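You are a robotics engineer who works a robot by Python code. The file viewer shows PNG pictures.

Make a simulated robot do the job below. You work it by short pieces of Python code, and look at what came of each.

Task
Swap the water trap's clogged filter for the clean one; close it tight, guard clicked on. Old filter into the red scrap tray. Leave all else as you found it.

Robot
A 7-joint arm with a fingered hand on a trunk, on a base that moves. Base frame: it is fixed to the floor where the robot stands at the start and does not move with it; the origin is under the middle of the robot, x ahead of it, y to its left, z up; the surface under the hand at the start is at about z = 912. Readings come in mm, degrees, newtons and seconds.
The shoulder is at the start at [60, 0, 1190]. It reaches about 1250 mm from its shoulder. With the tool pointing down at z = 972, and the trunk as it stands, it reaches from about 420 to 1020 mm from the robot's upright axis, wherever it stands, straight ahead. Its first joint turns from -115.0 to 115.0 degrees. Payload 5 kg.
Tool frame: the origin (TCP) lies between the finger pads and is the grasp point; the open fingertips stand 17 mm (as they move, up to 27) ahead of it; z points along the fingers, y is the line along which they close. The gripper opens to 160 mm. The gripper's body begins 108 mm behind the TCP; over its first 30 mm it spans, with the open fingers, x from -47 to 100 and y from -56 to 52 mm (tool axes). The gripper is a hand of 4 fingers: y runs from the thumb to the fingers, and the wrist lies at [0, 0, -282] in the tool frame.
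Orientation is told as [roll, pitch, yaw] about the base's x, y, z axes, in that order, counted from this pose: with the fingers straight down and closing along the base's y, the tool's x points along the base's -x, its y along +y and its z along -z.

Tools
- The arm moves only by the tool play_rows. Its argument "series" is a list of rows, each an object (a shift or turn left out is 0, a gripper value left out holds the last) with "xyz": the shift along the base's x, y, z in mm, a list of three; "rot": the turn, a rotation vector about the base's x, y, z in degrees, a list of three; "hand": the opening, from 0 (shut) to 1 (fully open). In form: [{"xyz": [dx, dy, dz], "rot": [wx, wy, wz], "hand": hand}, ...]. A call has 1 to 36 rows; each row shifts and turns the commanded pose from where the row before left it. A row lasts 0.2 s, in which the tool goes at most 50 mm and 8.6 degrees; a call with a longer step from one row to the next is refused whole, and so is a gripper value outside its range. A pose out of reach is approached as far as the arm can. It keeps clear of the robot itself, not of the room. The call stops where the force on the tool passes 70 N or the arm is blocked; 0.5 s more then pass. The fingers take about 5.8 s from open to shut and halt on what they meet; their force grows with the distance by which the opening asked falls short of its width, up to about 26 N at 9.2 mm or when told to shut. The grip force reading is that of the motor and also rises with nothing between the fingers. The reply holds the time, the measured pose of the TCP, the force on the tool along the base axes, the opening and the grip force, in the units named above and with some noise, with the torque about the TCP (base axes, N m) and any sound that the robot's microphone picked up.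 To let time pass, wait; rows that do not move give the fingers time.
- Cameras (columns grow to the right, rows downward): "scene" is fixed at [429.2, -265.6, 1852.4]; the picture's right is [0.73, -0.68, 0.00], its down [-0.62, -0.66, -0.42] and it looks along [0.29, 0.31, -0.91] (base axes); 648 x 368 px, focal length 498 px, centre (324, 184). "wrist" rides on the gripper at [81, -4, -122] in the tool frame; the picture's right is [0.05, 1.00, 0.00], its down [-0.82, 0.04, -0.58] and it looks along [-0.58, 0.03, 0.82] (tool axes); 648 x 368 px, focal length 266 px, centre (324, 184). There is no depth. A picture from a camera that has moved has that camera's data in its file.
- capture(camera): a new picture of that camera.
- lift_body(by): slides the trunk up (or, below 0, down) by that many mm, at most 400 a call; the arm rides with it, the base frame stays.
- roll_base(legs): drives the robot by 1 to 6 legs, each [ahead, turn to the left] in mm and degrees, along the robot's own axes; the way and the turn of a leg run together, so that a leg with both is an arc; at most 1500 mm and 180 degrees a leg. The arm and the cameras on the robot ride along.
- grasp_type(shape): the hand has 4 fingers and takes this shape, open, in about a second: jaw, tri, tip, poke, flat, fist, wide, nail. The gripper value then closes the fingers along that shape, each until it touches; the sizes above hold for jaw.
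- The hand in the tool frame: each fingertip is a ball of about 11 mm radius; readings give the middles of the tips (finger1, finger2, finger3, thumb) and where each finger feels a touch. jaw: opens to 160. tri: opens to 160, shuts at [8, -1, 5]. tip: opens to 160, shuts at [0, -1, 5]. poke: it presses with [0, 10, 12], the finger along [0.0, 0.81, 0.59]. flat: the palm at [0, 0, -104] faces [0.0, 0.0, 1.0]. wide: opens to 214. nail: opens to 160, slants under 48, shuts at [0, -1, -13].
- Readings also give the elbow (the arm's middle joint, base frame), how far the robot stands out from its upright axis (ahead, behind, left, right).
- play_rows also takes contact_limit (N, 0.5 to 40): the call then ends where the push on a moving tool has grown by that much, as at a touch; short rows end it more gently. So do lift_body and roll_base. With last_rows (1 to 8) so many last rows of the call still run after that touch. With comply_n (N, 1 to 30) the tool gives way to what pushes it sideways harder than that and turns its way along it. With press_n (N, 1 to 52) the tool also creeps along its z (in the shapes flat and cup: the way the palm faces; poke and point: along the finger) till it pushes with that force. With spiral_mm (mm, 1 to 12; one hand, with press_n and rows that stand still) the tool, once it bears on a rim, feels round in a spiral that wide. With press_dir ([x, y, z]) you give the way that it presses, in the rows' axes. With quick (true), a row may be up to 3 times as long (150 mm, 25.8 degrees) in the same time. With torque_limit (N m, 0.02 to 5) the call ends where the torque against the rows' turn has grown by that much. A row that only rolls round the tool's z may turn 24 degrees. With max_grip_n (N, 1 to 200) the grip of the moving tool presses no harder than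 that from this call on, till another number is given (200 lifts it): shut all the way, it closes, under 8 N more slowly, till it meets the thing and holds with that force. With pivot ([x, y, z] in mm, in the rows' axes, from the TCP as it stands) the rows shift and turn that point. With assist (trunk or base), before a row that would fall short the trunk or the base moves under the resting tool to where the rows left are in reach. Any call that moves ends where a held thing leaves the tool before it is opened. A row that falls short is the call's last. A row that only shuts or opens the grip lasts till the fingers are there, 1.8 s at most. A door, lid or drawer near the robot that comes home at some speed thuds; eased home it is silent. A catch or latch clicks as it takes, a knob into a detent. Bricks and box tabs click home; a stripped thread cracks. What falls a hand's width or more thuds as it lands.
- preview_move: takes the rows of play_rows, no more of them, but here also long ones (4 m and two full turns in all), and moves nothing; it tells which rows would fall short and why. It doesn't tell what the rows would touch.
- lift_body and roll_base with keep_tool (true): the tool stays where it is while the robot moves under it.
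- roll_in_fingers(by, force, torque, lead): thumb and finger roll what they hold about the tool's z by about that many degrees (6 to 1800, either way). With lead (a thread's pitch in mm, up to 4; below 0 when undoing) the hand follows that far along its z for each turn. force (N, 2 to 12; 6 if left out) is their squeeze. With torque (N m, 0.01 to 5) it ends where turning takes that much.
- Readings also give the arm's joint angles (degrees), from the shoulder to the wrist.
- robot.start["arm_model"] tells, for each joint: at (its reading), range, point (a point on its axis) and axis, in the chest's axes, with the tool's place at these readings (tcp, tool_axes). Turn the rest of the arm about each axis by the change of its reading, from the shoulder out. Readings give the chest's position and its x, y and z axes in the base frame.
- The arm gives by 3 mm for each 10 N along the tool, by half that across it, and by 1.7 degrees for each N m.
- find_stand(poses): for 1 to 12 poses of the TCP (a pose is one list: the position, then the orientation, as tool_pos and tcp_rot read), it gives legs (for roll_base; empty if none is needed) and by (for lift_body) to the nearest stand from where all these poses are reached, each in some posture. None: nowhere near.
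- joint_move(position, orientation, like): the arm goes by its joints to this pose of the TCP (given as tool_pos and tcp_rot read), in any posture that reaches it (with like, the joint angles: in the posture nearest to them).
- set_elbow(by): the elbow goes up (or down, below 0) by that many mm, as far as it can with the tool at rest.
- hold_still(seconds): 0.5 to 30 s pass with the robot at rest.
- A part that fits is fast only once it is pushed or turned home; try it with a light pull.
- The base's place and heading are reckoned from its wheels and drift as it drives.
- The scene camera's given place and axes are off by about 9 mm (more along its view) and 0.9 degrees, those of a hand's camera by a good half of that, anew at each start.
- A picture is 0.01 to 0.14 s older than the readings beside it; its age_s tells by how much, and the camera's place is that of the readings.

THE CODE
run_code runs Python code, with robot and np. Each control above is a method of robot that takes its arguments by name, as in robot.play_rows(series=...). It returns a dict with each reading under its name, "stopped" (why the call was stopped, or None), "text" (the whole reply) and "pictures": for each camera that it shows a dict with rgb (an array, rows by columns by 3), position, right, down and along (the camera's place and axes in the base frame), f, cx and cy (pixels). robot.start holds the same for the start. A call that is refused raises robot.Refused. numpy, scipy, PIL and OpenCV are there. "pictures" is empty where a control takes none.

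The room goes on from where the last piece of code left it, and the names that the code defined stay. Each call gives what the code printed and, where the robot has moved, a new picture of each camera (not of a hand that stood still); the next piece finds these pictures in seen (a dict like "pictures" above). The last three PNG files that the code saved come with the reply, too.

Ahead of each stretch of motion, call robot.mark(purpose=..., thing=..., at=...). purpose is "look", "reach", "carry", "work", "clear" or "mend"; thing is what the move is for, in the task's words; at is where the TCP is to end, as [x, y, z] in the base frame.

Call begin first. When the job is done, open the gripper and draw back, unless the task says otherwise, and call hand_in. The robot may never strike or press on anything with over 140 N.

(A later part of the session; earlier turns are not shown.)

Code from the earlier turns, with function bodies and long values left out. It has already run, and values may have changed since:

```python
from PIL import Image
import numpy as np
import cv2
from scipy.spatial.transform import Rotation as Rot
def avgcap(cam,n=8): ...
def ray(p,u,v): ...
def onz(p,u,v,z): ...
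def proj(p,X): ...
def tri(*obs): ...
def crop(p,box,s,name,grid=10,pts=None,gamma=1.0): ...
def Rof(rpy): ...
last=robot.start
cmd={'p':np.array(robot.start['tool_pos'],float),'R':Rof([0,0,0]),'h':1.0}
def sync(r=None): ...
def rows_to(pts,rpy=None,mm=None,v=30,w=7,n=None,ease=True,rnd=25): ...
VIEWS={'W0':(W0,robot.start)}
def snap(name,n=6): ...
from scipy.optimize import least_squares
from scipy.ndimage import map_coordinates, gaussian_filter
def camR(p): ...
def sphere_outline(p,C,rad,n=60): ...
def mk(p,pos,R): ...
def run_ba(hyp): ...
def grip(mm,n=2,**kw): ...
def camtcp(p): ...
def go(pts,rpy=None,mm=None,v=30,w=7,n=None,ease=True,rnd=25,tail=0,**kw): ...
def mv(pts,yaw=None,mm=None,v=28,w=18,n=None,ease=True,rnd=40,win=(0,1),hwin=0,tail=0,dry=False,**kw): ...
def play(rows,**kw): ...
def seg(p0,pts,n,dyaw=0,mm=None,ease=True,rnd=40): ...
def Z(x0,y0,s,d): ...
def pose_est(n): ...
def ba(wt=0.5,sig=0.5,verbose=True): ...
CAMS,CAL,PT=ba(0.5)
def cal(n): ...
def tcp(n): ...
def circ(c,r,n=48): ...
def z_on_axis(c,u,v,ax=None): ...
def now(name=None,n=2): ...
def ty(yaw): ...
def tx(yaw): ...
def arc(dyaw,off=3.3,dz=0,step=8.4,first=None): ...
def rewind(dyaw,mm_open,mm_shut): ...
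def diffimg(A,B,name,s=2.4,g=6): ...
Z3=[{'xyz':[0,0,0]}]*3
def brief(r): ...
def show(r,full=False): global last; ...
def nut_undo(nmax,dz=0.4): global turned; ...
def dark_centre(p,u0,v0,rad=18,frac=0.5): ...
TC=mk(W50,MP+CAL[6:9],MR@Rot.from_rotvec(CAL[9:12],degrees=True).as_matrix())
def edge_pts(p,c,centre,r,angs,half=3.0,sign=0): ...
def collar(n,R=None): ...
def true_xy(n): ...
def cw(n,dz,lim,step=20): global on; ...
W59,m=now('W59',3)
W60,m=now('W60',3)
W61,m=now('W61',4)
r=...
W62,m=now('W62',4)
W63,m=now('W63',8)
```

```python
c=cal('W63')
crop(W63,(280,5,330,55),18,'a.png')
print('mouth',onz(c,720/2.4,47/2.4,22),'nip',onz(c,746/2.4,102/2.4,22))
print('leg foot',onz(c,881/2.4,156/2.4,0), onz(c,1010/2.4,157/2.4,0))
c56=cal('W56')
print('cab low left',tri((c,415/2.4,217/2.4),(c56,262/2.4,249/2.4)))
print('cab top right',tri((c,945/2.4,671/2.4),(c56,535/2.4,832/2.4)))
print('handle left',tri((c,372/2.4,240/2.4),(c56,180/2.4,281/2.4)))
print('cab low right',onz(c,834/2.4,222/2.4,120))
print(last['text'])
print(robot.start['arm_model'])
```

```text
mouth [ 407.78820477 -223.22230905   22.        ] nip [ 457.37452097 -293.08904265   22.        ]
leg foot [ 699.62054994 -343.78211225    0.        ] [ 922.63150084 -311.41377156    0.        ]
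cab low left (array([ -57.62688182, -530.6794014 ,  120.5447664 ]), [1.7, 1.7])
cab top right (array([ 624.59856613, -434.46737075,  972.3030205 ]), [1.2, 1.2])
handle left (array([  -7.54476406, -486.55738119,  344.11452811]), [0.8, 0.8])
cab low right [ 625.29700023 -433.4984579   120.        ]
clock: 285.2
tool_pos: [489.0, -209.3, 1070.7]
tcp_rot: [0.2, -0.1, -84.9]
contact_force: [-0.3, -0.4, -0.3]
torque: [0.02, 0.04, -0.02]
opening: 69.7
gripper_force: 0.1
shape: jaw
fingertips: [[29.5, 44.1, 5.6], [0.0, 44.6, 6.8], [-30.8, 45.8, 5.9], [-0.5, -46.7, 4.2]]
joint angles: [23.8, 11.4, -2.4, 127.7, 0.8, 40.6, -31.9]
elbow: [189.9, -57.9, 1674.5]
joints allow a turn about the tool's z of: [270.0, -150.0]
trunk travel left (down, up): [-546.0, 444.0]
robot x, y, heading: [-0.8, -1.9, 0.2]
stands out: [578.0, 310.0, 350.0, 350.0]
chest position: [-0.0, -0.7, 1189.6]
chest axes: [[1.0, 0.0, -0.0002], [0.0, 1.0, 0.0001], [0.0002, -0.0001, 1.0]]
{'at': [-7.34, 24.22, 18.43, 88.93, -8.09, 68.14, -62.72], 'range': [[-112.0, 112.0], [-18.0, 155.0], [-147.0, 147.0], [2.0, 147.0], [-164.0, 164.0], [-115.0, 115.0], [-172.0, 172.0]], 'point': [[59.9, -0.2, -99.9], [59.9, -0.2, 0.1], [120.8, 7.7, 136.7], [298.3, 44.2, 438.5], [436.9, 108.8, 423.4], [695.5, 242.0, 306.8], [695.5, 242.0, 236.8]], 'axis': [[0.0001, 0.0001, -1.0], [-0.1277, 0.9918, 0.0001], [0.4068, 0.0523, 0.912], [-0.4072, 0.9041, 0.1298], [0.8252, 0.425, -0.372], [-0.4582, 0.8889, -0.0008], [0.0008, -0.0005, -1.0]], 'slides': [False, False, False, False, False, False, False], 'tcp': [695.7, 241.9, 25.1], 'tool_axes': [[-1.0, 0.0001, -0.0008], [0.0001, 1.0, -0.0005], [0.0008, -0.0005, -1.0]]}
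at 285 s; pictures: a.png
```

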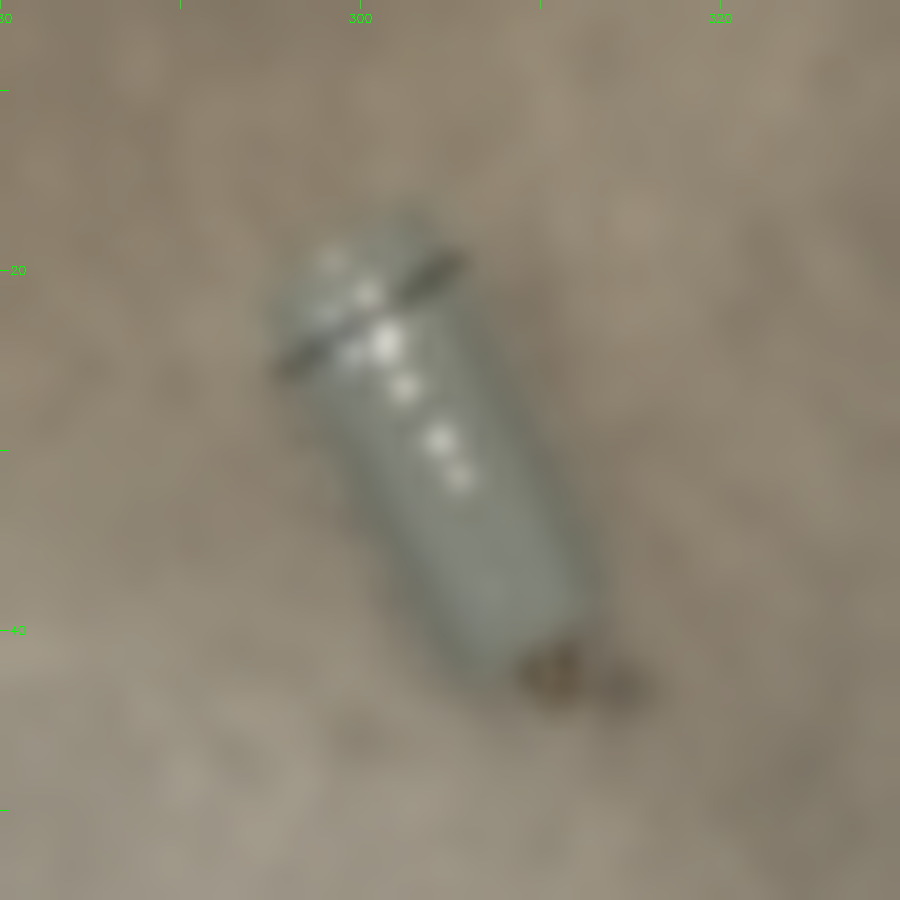

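```python
robot.mark(purpose='mend',thing='fallen bowl',at=[433,-260,27])
path=[[428,-250,1000],[428,-250,640]]
mv(path,yaw=-235,mm=76,n=24,rnd=45,win=(0,1),dry=True)
mv(path,yaw=-235,mm=76,n=24,rnd=45,win=(0,1))
print(last['text'])
W64,m=now('W64',6)
crop(W64,(270,0,390,90),9,'a.png')
```

```text
24 every row is in reach
fingertips at the last pose, as now bent (base frame): [[407.0, -299.0, 634.0], [390.0, -274.0, 634.0], [372.0, -250.0, 634.0], [465.0, -221.0, 636.0]]
290.4 [426.8, -249.7, 640.0] [0.4, -0.2, 125.1] F [-0.8, 0.1, -0.9] T [-0.04, 0.0, 0.01] open 74.6 g 0.0 touch None None None
clock: 290.4
tool_pos: [426.8, -249.7, 640.0]
tcp_rot: [0.4, -0.2, 125.1]
contact_force: [-0.8, 0.1, -0.9]
torque: [-0.04, 0.0, 0.01]
opening: 74.6
gripper_force: 0.0
shape: jaw
fingertips: [[30.2, 48.4, 6.3], [-0.3, 47.8, 6.6], [-30.1, 48.1, 6.6], [-0.2, -50.2, 4.6]]
joint angles: [46.7, 63.6, 12.7, 125.3, 56.1, -14.0, 48.7]
elbow: [389.2, -335.0, 1375.4]
joints allow a turn about the tool's z of: [170.0, -360.0]
trunk travel left (down, up): [-546.0, 444.0]
robot x, y, heading: [-0.8, -1.9, 0.2]
stands out: [512.0, 310.0, 350.0, 422.0]
chest position: [-0.1, -0.5, 1189.7]
chest axes: [[1.0, 0.0, -0.0001], [0.0, 1.0, -0.0001], [0.0001, 0.0001, 1.0]]
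cam [ 427.3 -248.3  641.5] [  0.35  -0.16 125.02] mean [ 427.  -249.   640.8] cmd [ 428. -250.  640.] -235.0
at 290 s; pictures: scene, wrist, a.png
```

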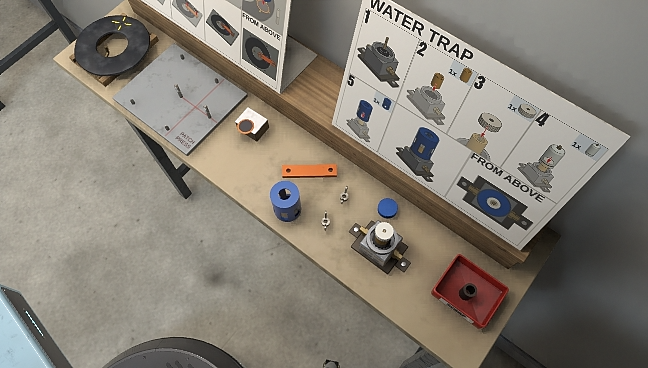

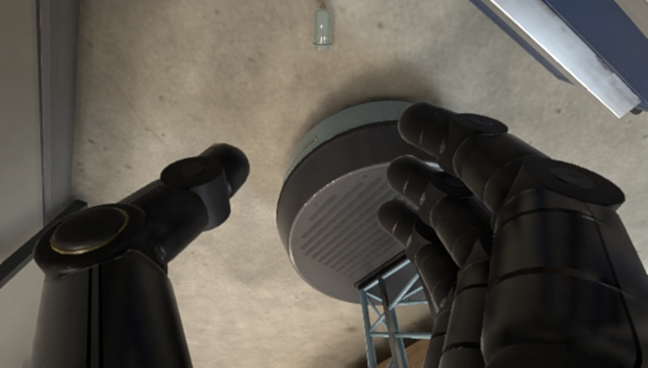

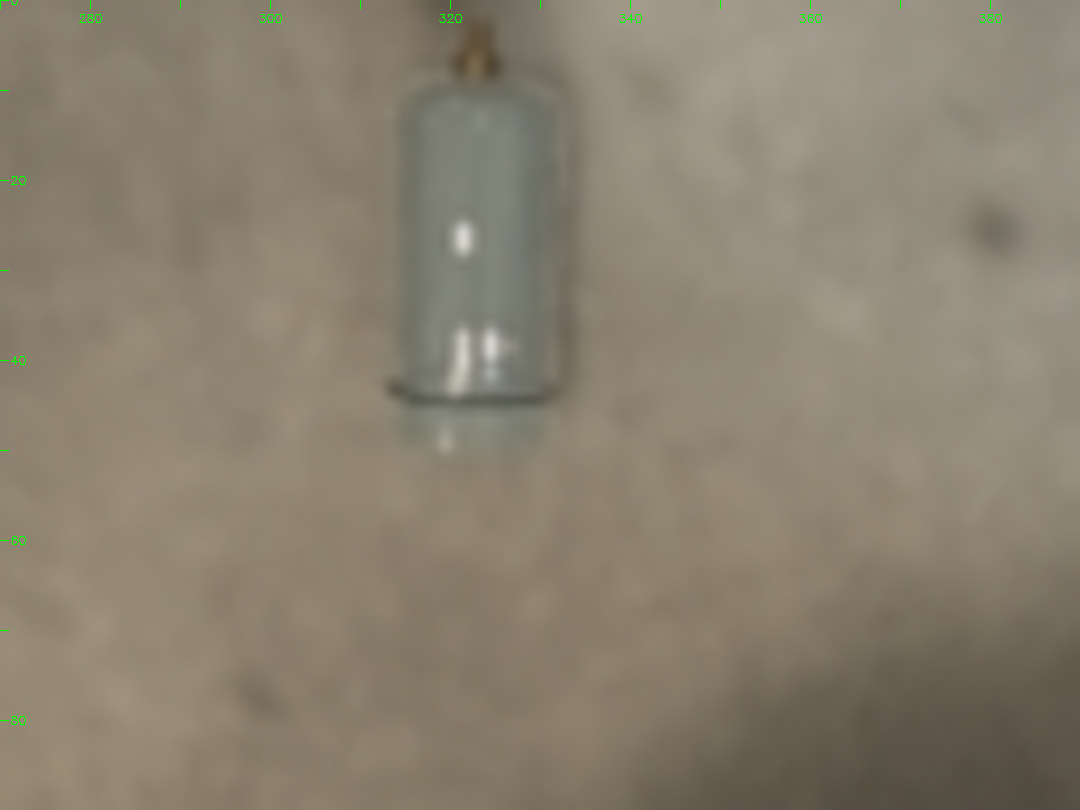

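```python
def floor_map(names,x0=-1400,x1=900,y0=-1000,y1=1300,res=4):
    xs=np.arange(x1,x0,-res);ys=np.arange(y1,y0,-res);X,Y=np.meshgrid(xs,ys,indexing='ij');P=np.stack([X,Y,0*X],-1).reshape(-1,3);ims=[]
    for n in names:
        c=cal(n);uv=proj(c,P);ok=((P-c['position'])@c['along']>0)
        uv[~ok]=-10
        im=cv2.remap(VIEWS[n][0]['rgb'],np.float32(uv[:,0]-.5).reshape(X.shape),np.float32(uv[:,1]-.5).reshape(X.shape),cv2.INTER_LINEAR)
        for cx,col in((0,(0,255,0)),(-250,(255,0,255))): cv2.circle(im,(int(y1/res),int((x1-cx)/res)),int(350/res),col,1)
        ims.append(im)
    return ims
ims=floor_map(['W64','W56','W60','W10','W27','W63'])
Image.fromarray(np.vstack([np.hstack(ims[:3]),np.hstack(ims[3:])])).save('a.png')
c=cal('W64')
print('nip',onz(c,270+480/9,25/9,22),'ring',onz(c,270+474/9,392/9,22),'mouth',onz(c,270+470/9,440/9,22),'top',onz(c,270+478/9,92/9,22))
```

```text
nip [ 460.44412492 -299.36434925   22.        ] ring [ 409.54871474 -232.81158658   22.        ] mouth [ 402.98561083 -222.75320873   22.        ] top [ 451.9054245  -287.81301593   22.        ]
at 290 s; pictures: a.png
```

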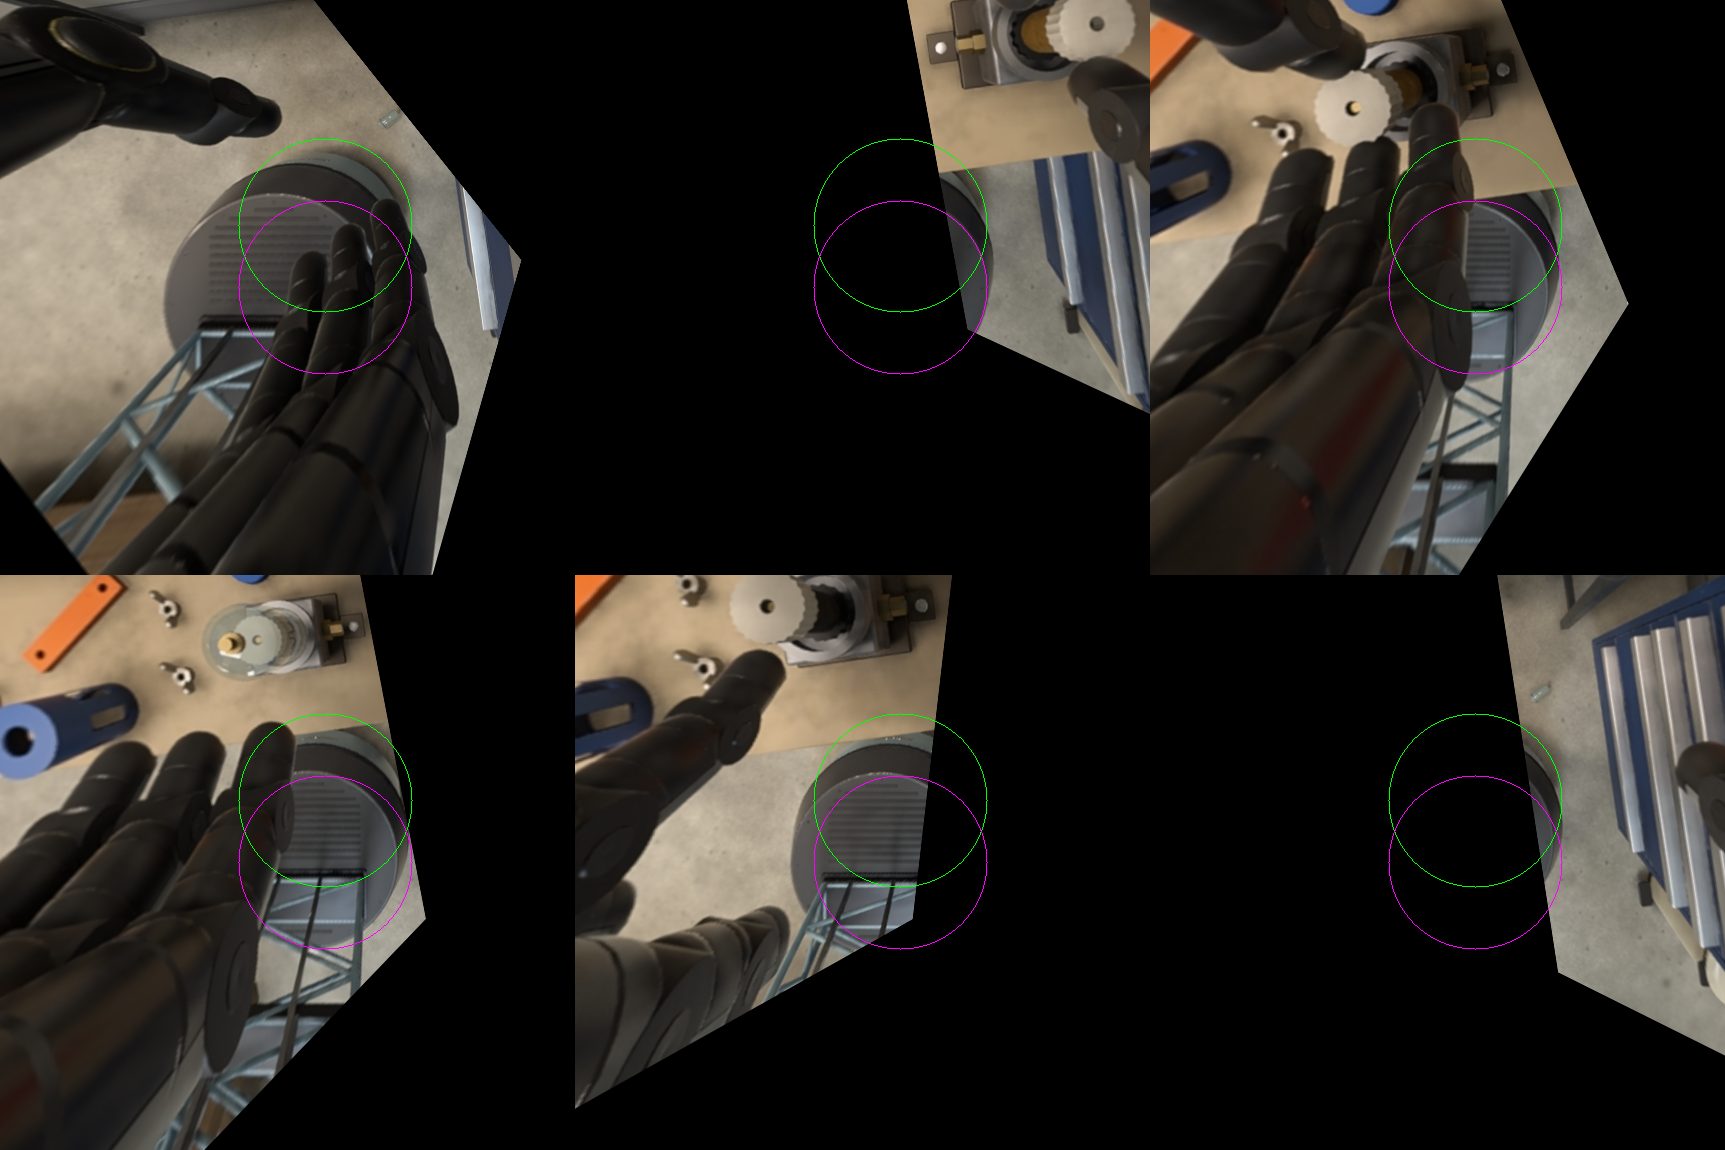

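```python
r=robot.roll_base(legs=[[-200,0]],keep_tool=True);show(r,True)
```

```text
clock: 295.5
tool_pos: [427.0, -246.7, 639.2]
tcp_rot: [0.3, -0.3, 125.3]
contact_force: [0.3, 0.3, -1.2]
torque: [0.0, 0.01, 0.01]
opening: 74.6
gripper_force: 0.1
shape: jaw
fingertips: [[30.2, 48.4, 6.3], [-0.3, 47.8, 6.6], [-30.1, 48.1, 6.6], [-0.2, -50.2, 4.6]]
joint angles: [5.7, 68.6, -22.3, 101.4, 61.1, 23.7, 71.5]
elbow: [336.0, -60.9, 1334.5]
trunk travel left (down, up): [-546.0, 444.0]
robot x, y, heading: [-197.2, -0.6, -0.1]
stands out: [711.0, 310.0, 350.0, 350.0]
chest position: [-198.7, 0.7, 1190.1]
chest axes: [[1.0, 0.0018, -0.0003], [-0.0018, 1.0, 0.0001], [0.0003, -0.0001, 1.0]]
at 295 s; pictures: scene, wrist
```

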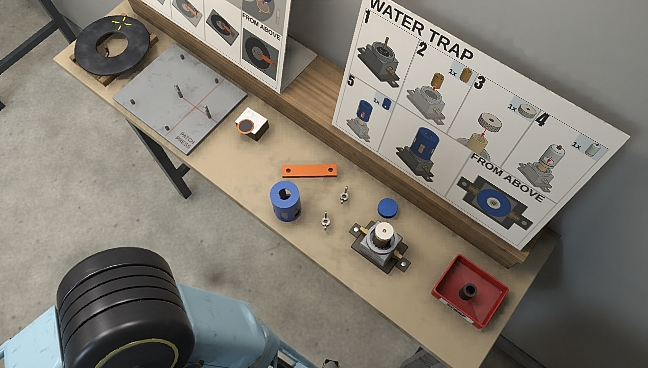

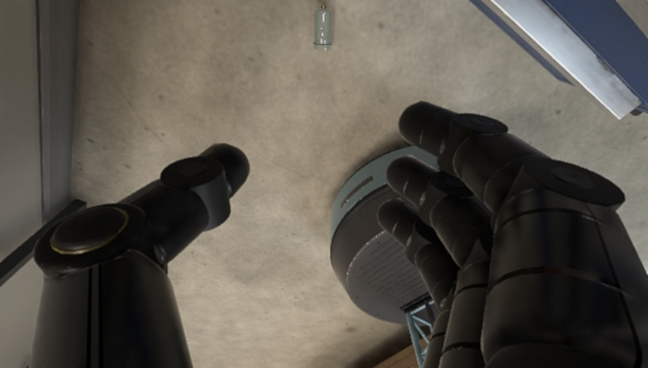

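```python
cmd['p']=np.array([427.5,-247.5,639.5]);cmd['yaw']=-234.8
r=robot.lift_body(by=-400);show(r);cmd['p'][2]-=400
print(r['elbow'],r['joint angles'])
assert not r['stopped']
mv([434,-263,85],yaw=-232.6,v=24,tail=1)
print(last['elbow'],last['joint angles'])
W65,m=now('W65',6)
crop(W65,(260,30,390,180),7,'a.png')
```

```text
301.1 [425.6, -247.3, 241.1] [0.3, -0.3, 125.3] F [0.4, 1.1, -0.1] T [0.0, 0.02, 0.0] open 74.6 g 0.0 touch None None None
[336.5, -61.0, 935.9] [5.7, 68.7, -22.3, 101.4, 61.3, 23.7, 71.4]
303.0 [432.3, -264.0, 85.5] [0.3, -0.1, 127.5] F [0.8, -0.2, 0.2] T [0.02, 0.03, -0.01] open 74.6 g 0.0 touch None None None
[350.4, -103.6, 793.6] [10.7, 85.1, -17.8, 86.0, 62.4, 19.9, 69.4]
cam [ 432.9 -261.7   85.9] [  0.28  -0.17 127.46] mean [ 432.6 -262.8   85.7] cmd [ 434. -263.   85.] -232.6
at 303 s; pictures: scene, wrist, a.png
```

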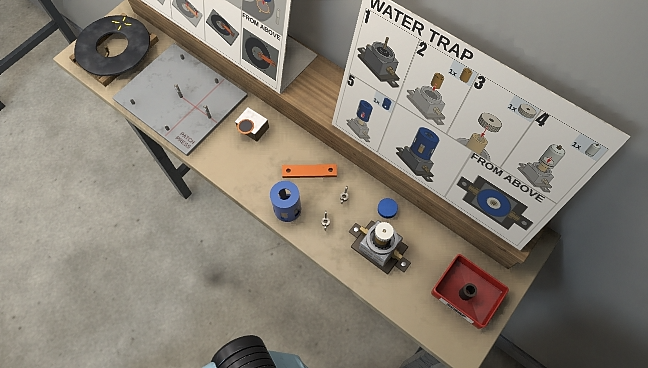

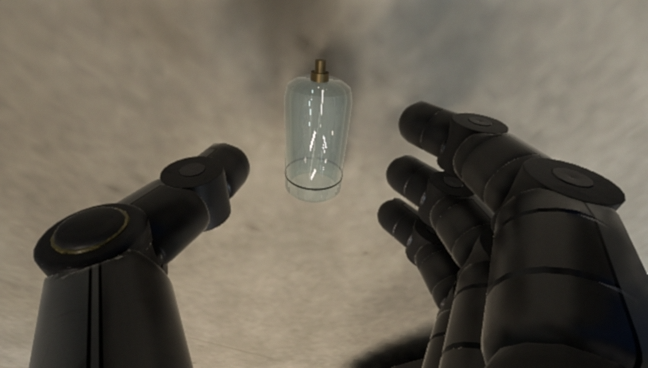

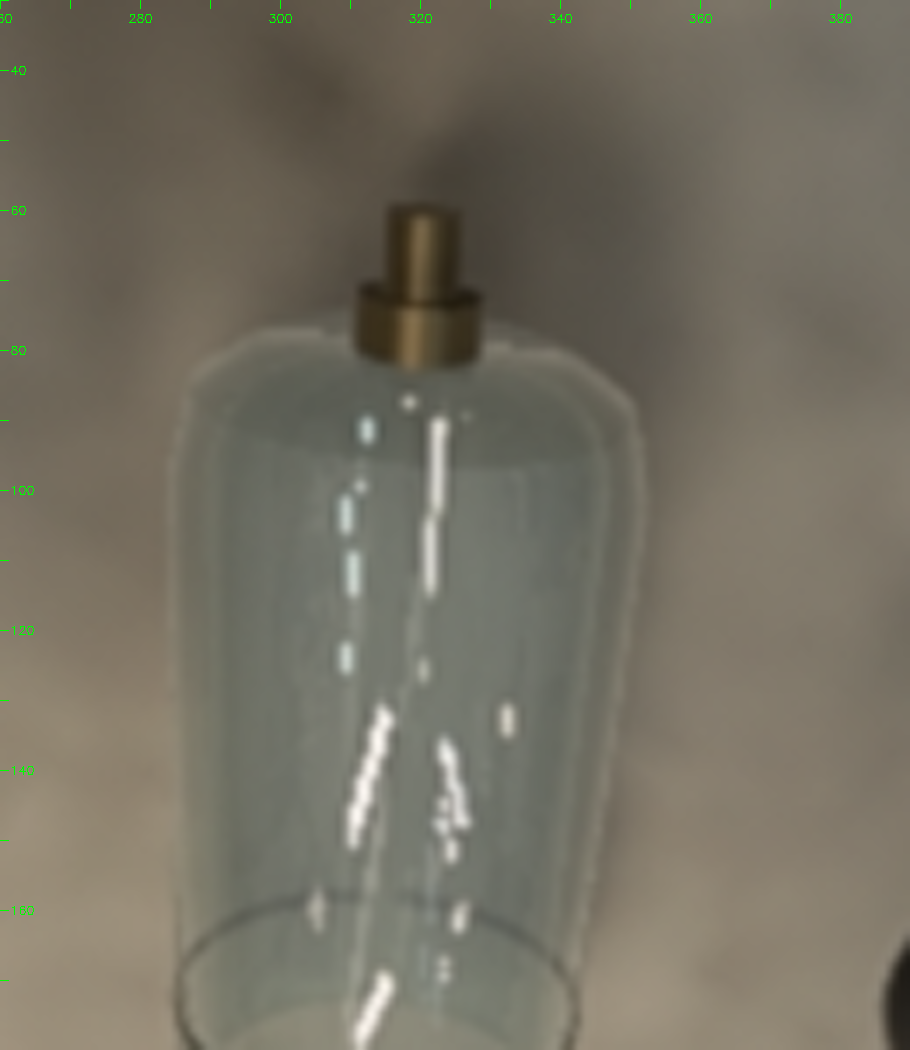

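```python
def bowl_pts(ring,axis,n=40):
    axis=np.array(axis,float);axis/=np.linalg.norm(axis);a=np.cross(axis,[0.3,0.2,0.9] if abs(axis[2])<0.8 else [1,0,0]);a/=np.linalg.norm(a);b=np.cross(axis,a)
    t=np.linspace(0,2*np.pi,n,endpoint=False)
    return np.vstack([np.array(ring)+axis*s+r*(np.outer(np.cos(t),a)+np.outer(np.sin(t),b)) for s,r in [(0,22.3),(-10,21.5),(69,22),(86,3.3)]])
c=cal('W65')
nip=onz(c,260+425/7,30+207/7,22);ring=onz(c,260+377/7,30+1003/7,22)
print(nip,ring,np.linalg.norm(nip-ring),np.degrees(np.arctan2(*(nip-ring)[[1,0]])),np.linalg.norm(onz(c,260+177/7,30+1000/7,22)-onz(c,260+578/7,30+1010/7,22)))
crop(W65,(260,50,370,210),7,'a.png',pts=proj(c,bowl_pts(ring,nip-ring)))
```

```text
[ 460.81674512 -297.12753323   22.        ] [ 408.18785025 -227.046412     22.        ] 87.64225082221624 -53.09451034843943 47.79371786344086
at 303 s; pictures: a.png
```

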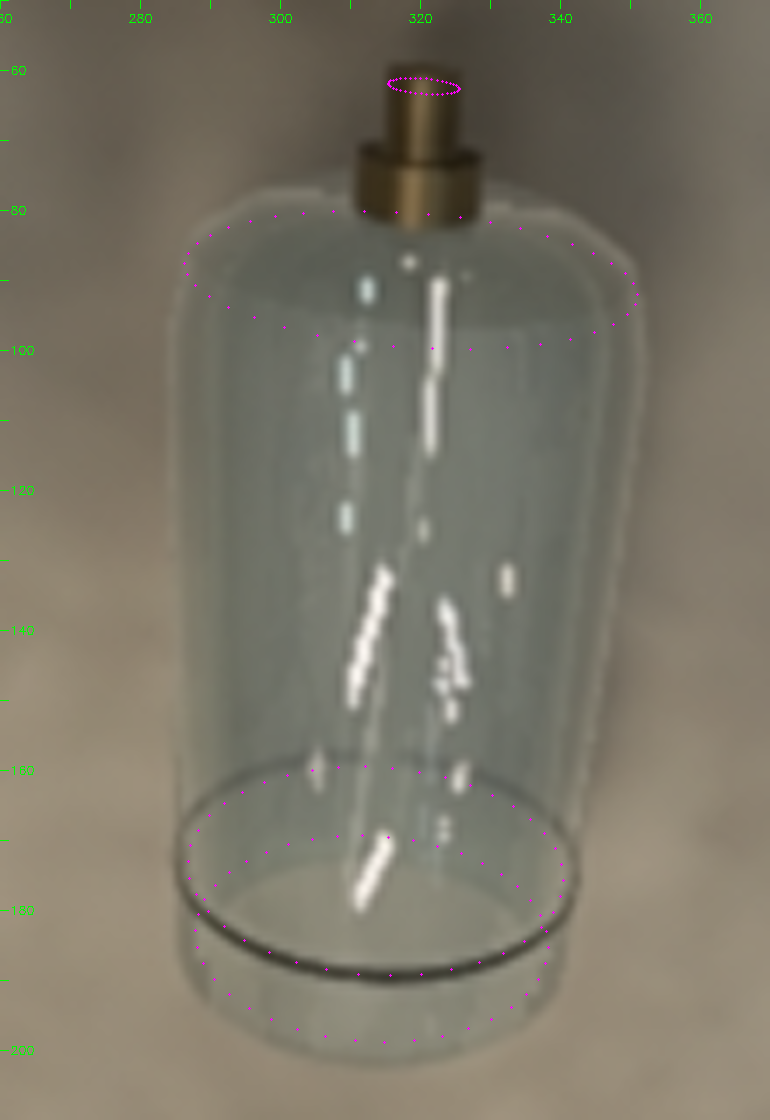

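```python
mv([431.5,-256.6,42],yaw=-233.1,v=11)
r=mv([431.5,-256.6,27],n=4,ease=False,contact_limit=4,tail=1)
W66,m=now('W66',3)
assert not r['stopped']
r=play([{'hand':32/160},{'hand':32/160}]+Z3,max_grip_n=18);print(r['fingertips'])
W67,m=now('W67',4)
crop(W66,(220,60,420,260),5,'a.png');crop(W67,(220,60,420,260),5,'b.png')
```

```text
304.2 [430.7, -255.1, 42.4] [0.5, -0.2, 127.0] F [-0.4, -0.2, -0.7] T [0.0, -0.01, -0.02] open 74.6 g 0.1 touch None None None
305.3 [429.4, -256.2, 25.5] [0.5, -0.2, 127.0] F [0.4, 0.5, 0.7] T [-0.01, 0.0, -0.03] open 74.6 g 0.0 touch None None None
cam [ 430.3 -254.5   26.4] [  0.39  -0.18 127.01] mean [ 429.8 -255.4   26. ] cmd [ 431.5 -256.6   27. ] -233.1
307.3 [429.7, -256.3, 25.9] [0.4, -0.2, 127.0] F [-0.07, -0.22, 0.03] T [0.0, -0.04, 0.02] open 41.8 g 17.7 touch [[29.9, 23.2, 5.7], [-0.2, 22.0, 3.5], [-30.4, 24.1, 4.3], [0.1, -23.1, 4.7]] None None
[[30.3, 30.5, 5.7], [0.0, 31.4, 5.6], [-29.9, 30.3, 5.7], [-0.3, -31.8, 3.9]]
cam [ 430.5 -254.6   26.8] [  0.34  -0.13 126.98] mean [ 430.1 -255.4   26.4] cmd [ 431.5 -256.6   27. ] -233.1
at 307 s; pictures: scene, wrist, a.png, b.png
```

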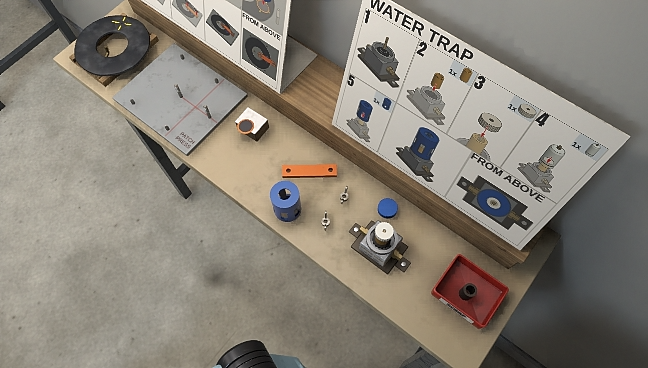

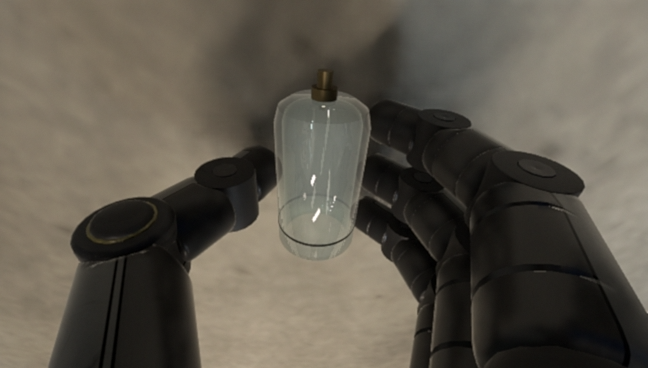

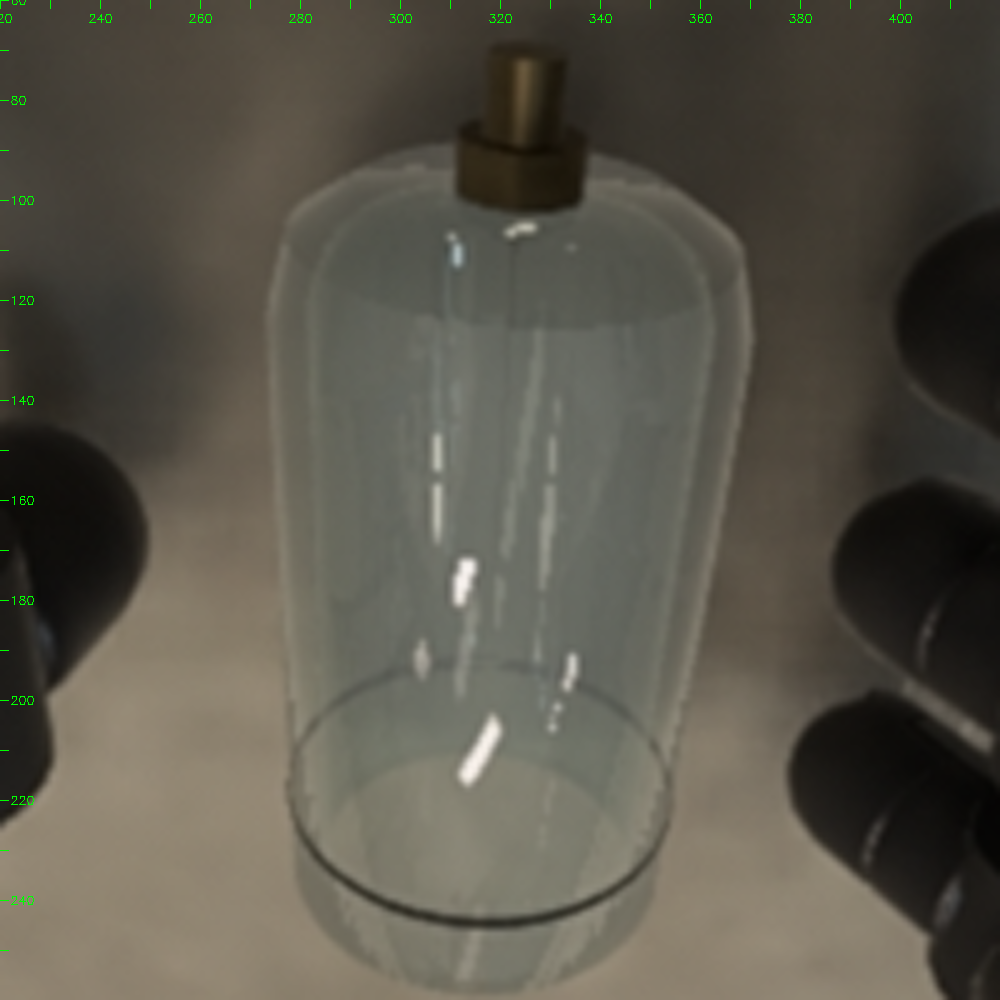

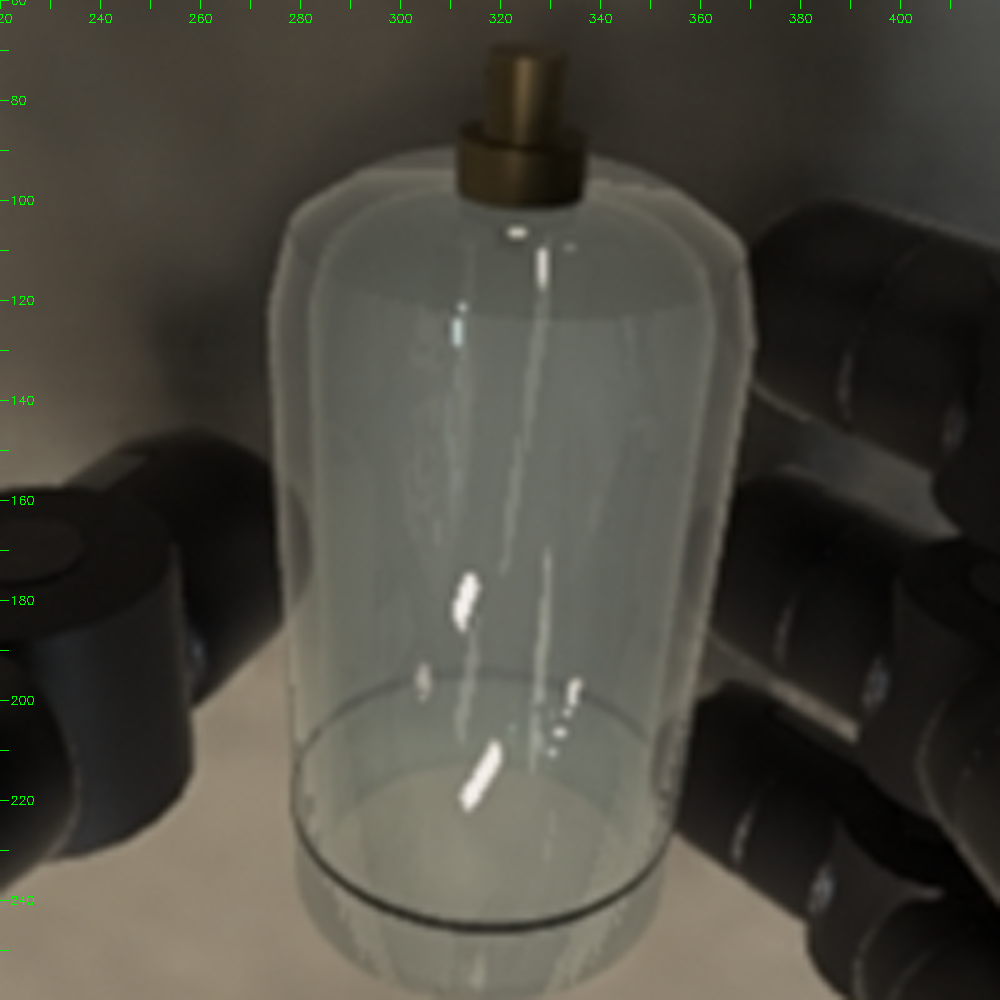

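```python
robot.mark(purpose='mend',thing='fallen bowl',at=[694,-122,1008])
mv([428,-250,245],v=24)
print(last['elbow'],last['joint angles'])
r=robot.lift_body(by=400);show(r);cmd['p'][2]+=400
print(last['elbow'],last['joint angles'])
W68,m=now('W68',6)
crop(W68,(220,60,420,270),5,'a.png')
```

```text
309.8 [427.2, -248.6, 243.8] [0.4, -0.2, 127.0] F [0.3, 0.0, -0.4] T [0.0, -0.01, -0.02] open 42.1 g 18.0 touch [[29.8, 22.7, 5.2], [-0.2, 22.9, 3.9], [-29.5, 24.0, 4.2], [0.4, -22.8, 3.5]] None None
[329.5, -66.1, 941.3] [6.0, 68.0, -22.0, 101.6, 59.7, 23.5, 70.9]
315.1 [426.6, -249.0, 643.7] [0.4, -0.2, 127.0] F [-0.3, 0.2, -0.5] T [-0.04, -0.03, 0.01] open 42.1 g 18.1 touch [[30.4, 23.2, 5.3], [-0.2, 23.2, 4.2], [-30.1, 23.1, 4.6], [0.5, -23.2, 4.4]] None None
[333.5, -65.5, 1342.6] [5.9, 68.2, -22.1, 101.4, 59.7, 23.6, 70.9]
cam [ 427.5 -247.6  645.1] [  0.43  -0.19 127.01] mean [ 427.  -248.3  644.4] cmd [ 428. -250.  645.] -233.1
at 315 s; pictures: scene, wrist, a.png
```

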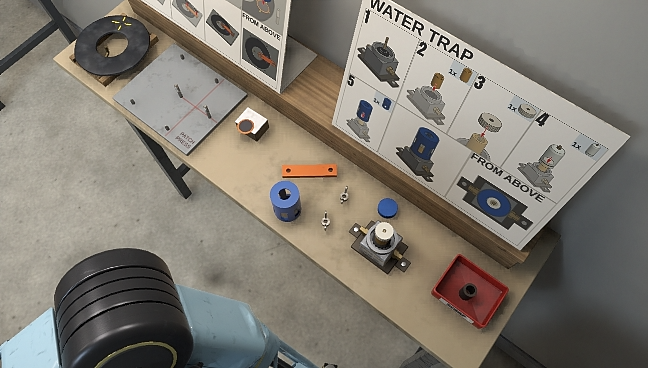

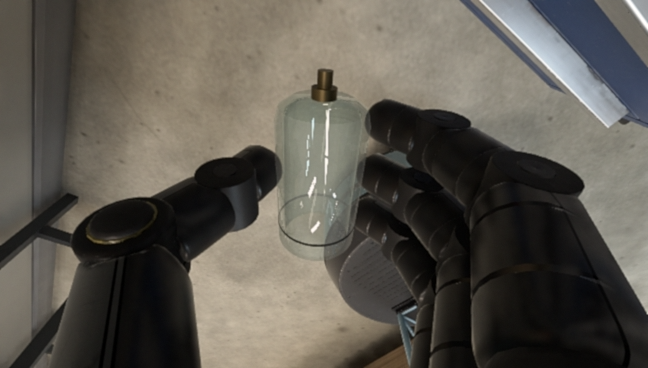

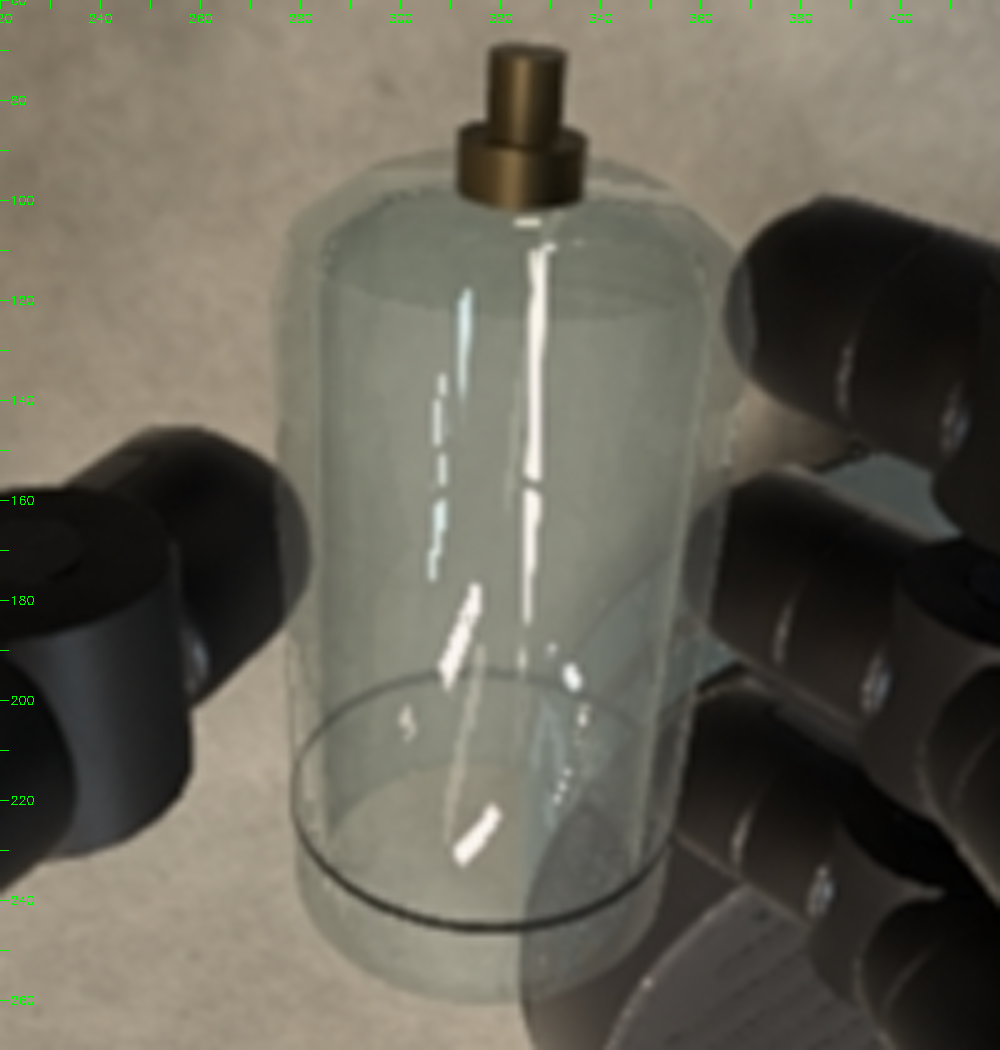

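```python
def ring_px(p,c,ring,axis,R=23.3,n=60,half=4):
    axis=np.array(axis,float);axis/=np.linalg.norm(axis);a=np.cross(axis,[0.3,0.2,0.9] if abs(axis[2])<0.8 else [1,0,0]);a/=np.linalg.norm(a);b=np.cross(axis,a)
    g=p['rgb'].astype(float).mean(2);g=gaussian_filter(g,0.6)-gaussian_filter(g,2.0);out=[]
    c0=proj(c,ring)
    for t in np.linspace(0,2*np.pi,n,endpoint=False):
        q=proj(c,np.array(ring)+R*(np.cos(t)*a+np.sin(t)*b));d=(q-c0)/np.linalg.norm(q-c0);s=np.linspace(-half,half,81);uv=q+np.outer(s,d)
        val=map_coordinates(g,[uv[:,1]-.5,uv[:,0]-.5],order=3);i=np.argmin(val)
        if 0<i<80: out.append(uv[i])
    return np.array(out)
def ring_res(c,uv,ring,axis,R):
    out=[]
    for u,v in uv:
        o,d=ray(c,u,v);X=o+d*((ring-o)@axis)/(d@axis);e=X-ring;Y=ring+e/np.linalg.norm(e)*R
        out.append(np.linalg.norm(proj(c,Y)-[u,v])*np.sign(np.linalg.norm(e)-R))
    return np.array(out)
def fit_bowl(p,c,ring,axis,nip_uv,R,L):
    ring=np.array(ring,float);axis=np.array(axis,float)
    for it in range(2):
        uv=ring_px(p,c,ring,axis,R,half=4-2*it)
        def f(x):
            ax=x[3:6]/np.linalg.norm(x[3:6]);return np.r_[ring_res(c,uv,x[:3],ax,R),3*(proj(c,x[:3]+L*ax)-nip_uv),np.linalg.norm(x[3:6])-1]
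        s=least_squares(f,np.r_[ring,axis],loss='cauchy',f_scale=0.4);ring=s.x[:3];axis=s.x[3:]/np.linalg.norm(s.x[3:])
    return ring,axis,s.cost
for R,L in [(23,86),(23.3,86),(23.5,86),(23.3,87),(23.5,87)]:
    a=fit_bowl(W66,TC,[-35,0,3],[1,0,0],(220+527/5,60+51/5),R,L);b=fit_bowl(W68,TC,[-35,0.5,2],[1,0,0],(220+528/5,60+52/5),R,L)
    print(R,L,[np.round(x,3) for x in a],[np.round(x,3) for x in b])
```

```text
23 86 [array([-31.398,   0.271,  -0.857]), array([ 1.   , -0.001, -0.009]), np.float64(1.706)] [array([-33.923,   0.442,   0.431]), array([1.   , 0.   , 0.001]), np.float64(2.272)]
23.3 86 [array([-32.901,   0.304,   0.796]), array([ 1.  , -0.  , -0.01]), np.float64(1.559)] [array([-34.18,   0.64,   0.78]), array([ 1.   , -0.002,  0.011]), np.float64(2.03)]
23.5 86 [array([-33.945,   0.329,   1.933]), array([ 1.   ,  0.   , -0.011]), np.float64(1.136)] [array([-34.362,   0.749,   1.049]), array([ 1.   , -0.003,  0.018]), np.float64(1.386)]
23.3 87 [array([-34.602,   0.301,   2.589]), array([ 0.999,  0.   , -0.033]), np.float64(2.824)] [array([-35.268,   0.488,   1.896]), array([ 1.   , -0.   ,  0.002]), np.float64(2.229)]
23.5 87 [array([-34.865,   0.341,   2.904]), array([ 1.   ,  0.   , -0.024]), np.float64(2.039)] [array([-35.435,   0.623,   2.124]), array([ 1.   , -0.001,  0.009]), np.float64(2.175)]
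at 315 s; pictures: none, as the robot has not moved
```

```python
from scipy.spatial.transform import Slerp
ringT,axT,_=fit_bowl(W68,TC,[-35,0.5,2],[1,0,0],(220+528/5,60+52/5),23.5,86)
Rh=np.array([[0,0,1.],[0,-1,0],[1,0,0]]).T
axT=np.array([1,-0.003,0.02]);axT/=np.linalg.norm(axT)
v=np.cross(Rh@axT,[0,0,1]);Rh=Rot.from_rotvec(v).as_matrix()@Rh
Rs=Rof([0.35,-0.17,127.0])
rows=seg(cmd['p'],[[470,-170,1095],[690,-122,1078]],26,rnd=150)
t=np.linspace(0,1,27);s=np.clip((t-0.08)/0.85,0,1);s=0.6*s+0.4*(3*s*s-2*s**3)
rv=Rot.from_matrix(Rh@Rs.T).as_rotvec(degrees=True);print(rv,np.linalg.norm(rv))
p=cmd['p'].copy()
body=np.array([[55,0,25],[-45,0,25],[0,55,17],[0,-55,17],[110,0,-122],[-50,100,-60],[50,100,-60],[0,-106,-60],[-50,0,-108],[-70,0,-282],[70,0,-282],[0,70,-282],[0,-70,-282]])
for i,row in enumerate(rows):
    row['rot']=[float(a) for a in rv*(s[i+1]-s[i])];p=p+row['xyz'];R=Rot.from_rotvec(rv*s[i+1],degrees=True).as_matrix()@Rs
    B=p+body@R.T
    if i%2: print(i,p.round(),'wrist',(p-282*R[:,2]).round(),'xmax',B[:,0].max().round(),'ymin',B[:,1].min().round(),'zmin',B[:,2].min().round(),round(np.linalg.norm(row['rot']),1))
print(robot.preview_move(series=rows+[{'xyz':[6,0,-72]}])['text'])
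```

```text
[-41.5797235  -84.33898202  41.13466102] 102.63526505005693
1 [ 430. -246.  669.] wrist [ 432. -245.  951.] xmax 515.0 ymin -346.0 zmin 644.0 0.0
3 [ 434. -239.  705.] wrist [ 410. -227.  985.] xmax 510.0 ymin -339.0 zmin 676.0 3.5
5 [ 438. -231.  751.] wrist [ 381. -205. 1026.] xmax 503.0 ymin -330.0 zmin 717.0 4.2
7 [ 443. -222.  804.] wrist [ 347. -183. 1067.] xmax 493.0 ymin -320.0 zmin 766.0 4.8
9 [ 448. -211.  864.] wrist [ 312. -162. 1106.] xmax 496.0 ymin -309.0 zmin 820.0 5.3
11 [ 454. -200.  926.] wrist [ 278. -145. 1140.] xmax 503.0 ymin -298.0 zmin 879.0 5.5
13 [ 463. -188.  989.] wrist [ 251. -133. 1167.] xmax 511.0 ymin -286.0 zmin 940.0 5.6
15 [ 487. -174. 1046.] wrist [ 246. -124. 1185.] xmax 532.0 ymin -272.0 zmin 996.0 5.4
17 [ 532. -158. 1081.] wrist [ 271. -118. 1179.] xmax 573.0 ymin -256.0 zmin 1031.0 5.1
19 [ 585. -145. 1086.] wrist [ 310. -117. 1144.] xmax 620.0 ymin -244.0 zmin 1037.0 4.6
21 [ 631. -135. 1083.] wrist [ 350. -121. 1106.] xmax 660.0 ymin -235.0 zmin 1033.0 4.0
23 [ 666. -127. 1080.] wrist [ 384. -126. 1076.] xmax 692.0 ymin -227.0 zmin 1006.0 3.1
25 [ 690. -122. 1078.] wrist [ 408. -122. 1072.] xmax 716.0 ymin -222.0 zmin 1002.0 0.0
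every row is in reach
fingertips at the last pose, as now bent (base frame): [[700.0, -152.0, 1036.0], [700.0, -152.0, 1006.0], [701.0, -151.0, 976.0], [698.0, -89.0, 1006.0]]
at 315 s; pictures: scene, wrist
```

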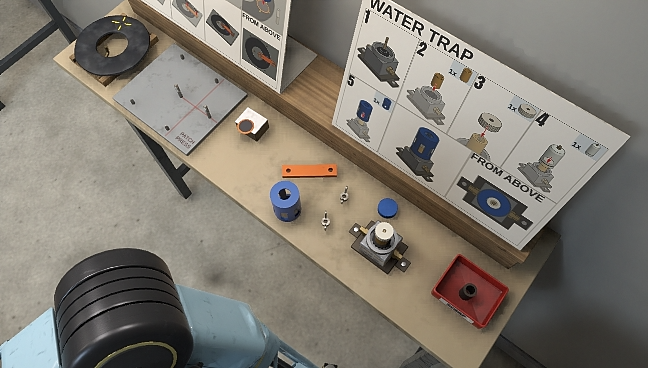

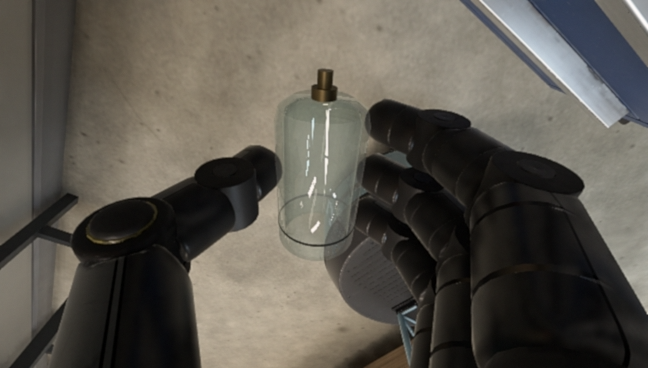

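```python
r=robot.play_rows(series=rows+[{'xyz':[0,0,0]}]);show(r);print(r['joint angles'],r['elbow'])
cmd['p']=np.array([690.,-122,1078])
W69,m=now('W69',6)
c=cal('W69')
pts=np.vstack([proj(c,circ([698.7,-122.4,z],r_)) for z,r_ in [(1007.5,16),(964,29)]]+[proj(c,np.array([PT[k] for k in ['boltL','boltR','plateFL','plateFR','wn1','wn2','hole1','hole2','bluedisc','tabBL','tabBR']]))])
crop(W69,(220,180,420,368),6,'a.png',pts=pts)
```

```text
320.9 [688.7, -121.3, 1078.6] [-163.7, 88.6, 16.7] F [0.7, 0.2, -1.2] T [-0.02, 0.01, -0.01] open 42.1 g 17.6 touch [[30.3, 23.2, 5.1], [0.7, 23.0, 4.6], [-30.6, 22.8, 4.9], [-0.6, -23.4, 3.8]] None None
[46.4, 56.6, 41.3, 117.6, -19.5, -66.8, 63.4] [180.3, -294.1, 1438.8]
cam [ 688.3 -119.2 1078.3] [-166.05   88.7    14.21] mean [ 688.5 -120.2 1078.4] cmd [ 690. -122. 1078.] -233.1
at 321 s; pictures: scene, wrist, a.png
```

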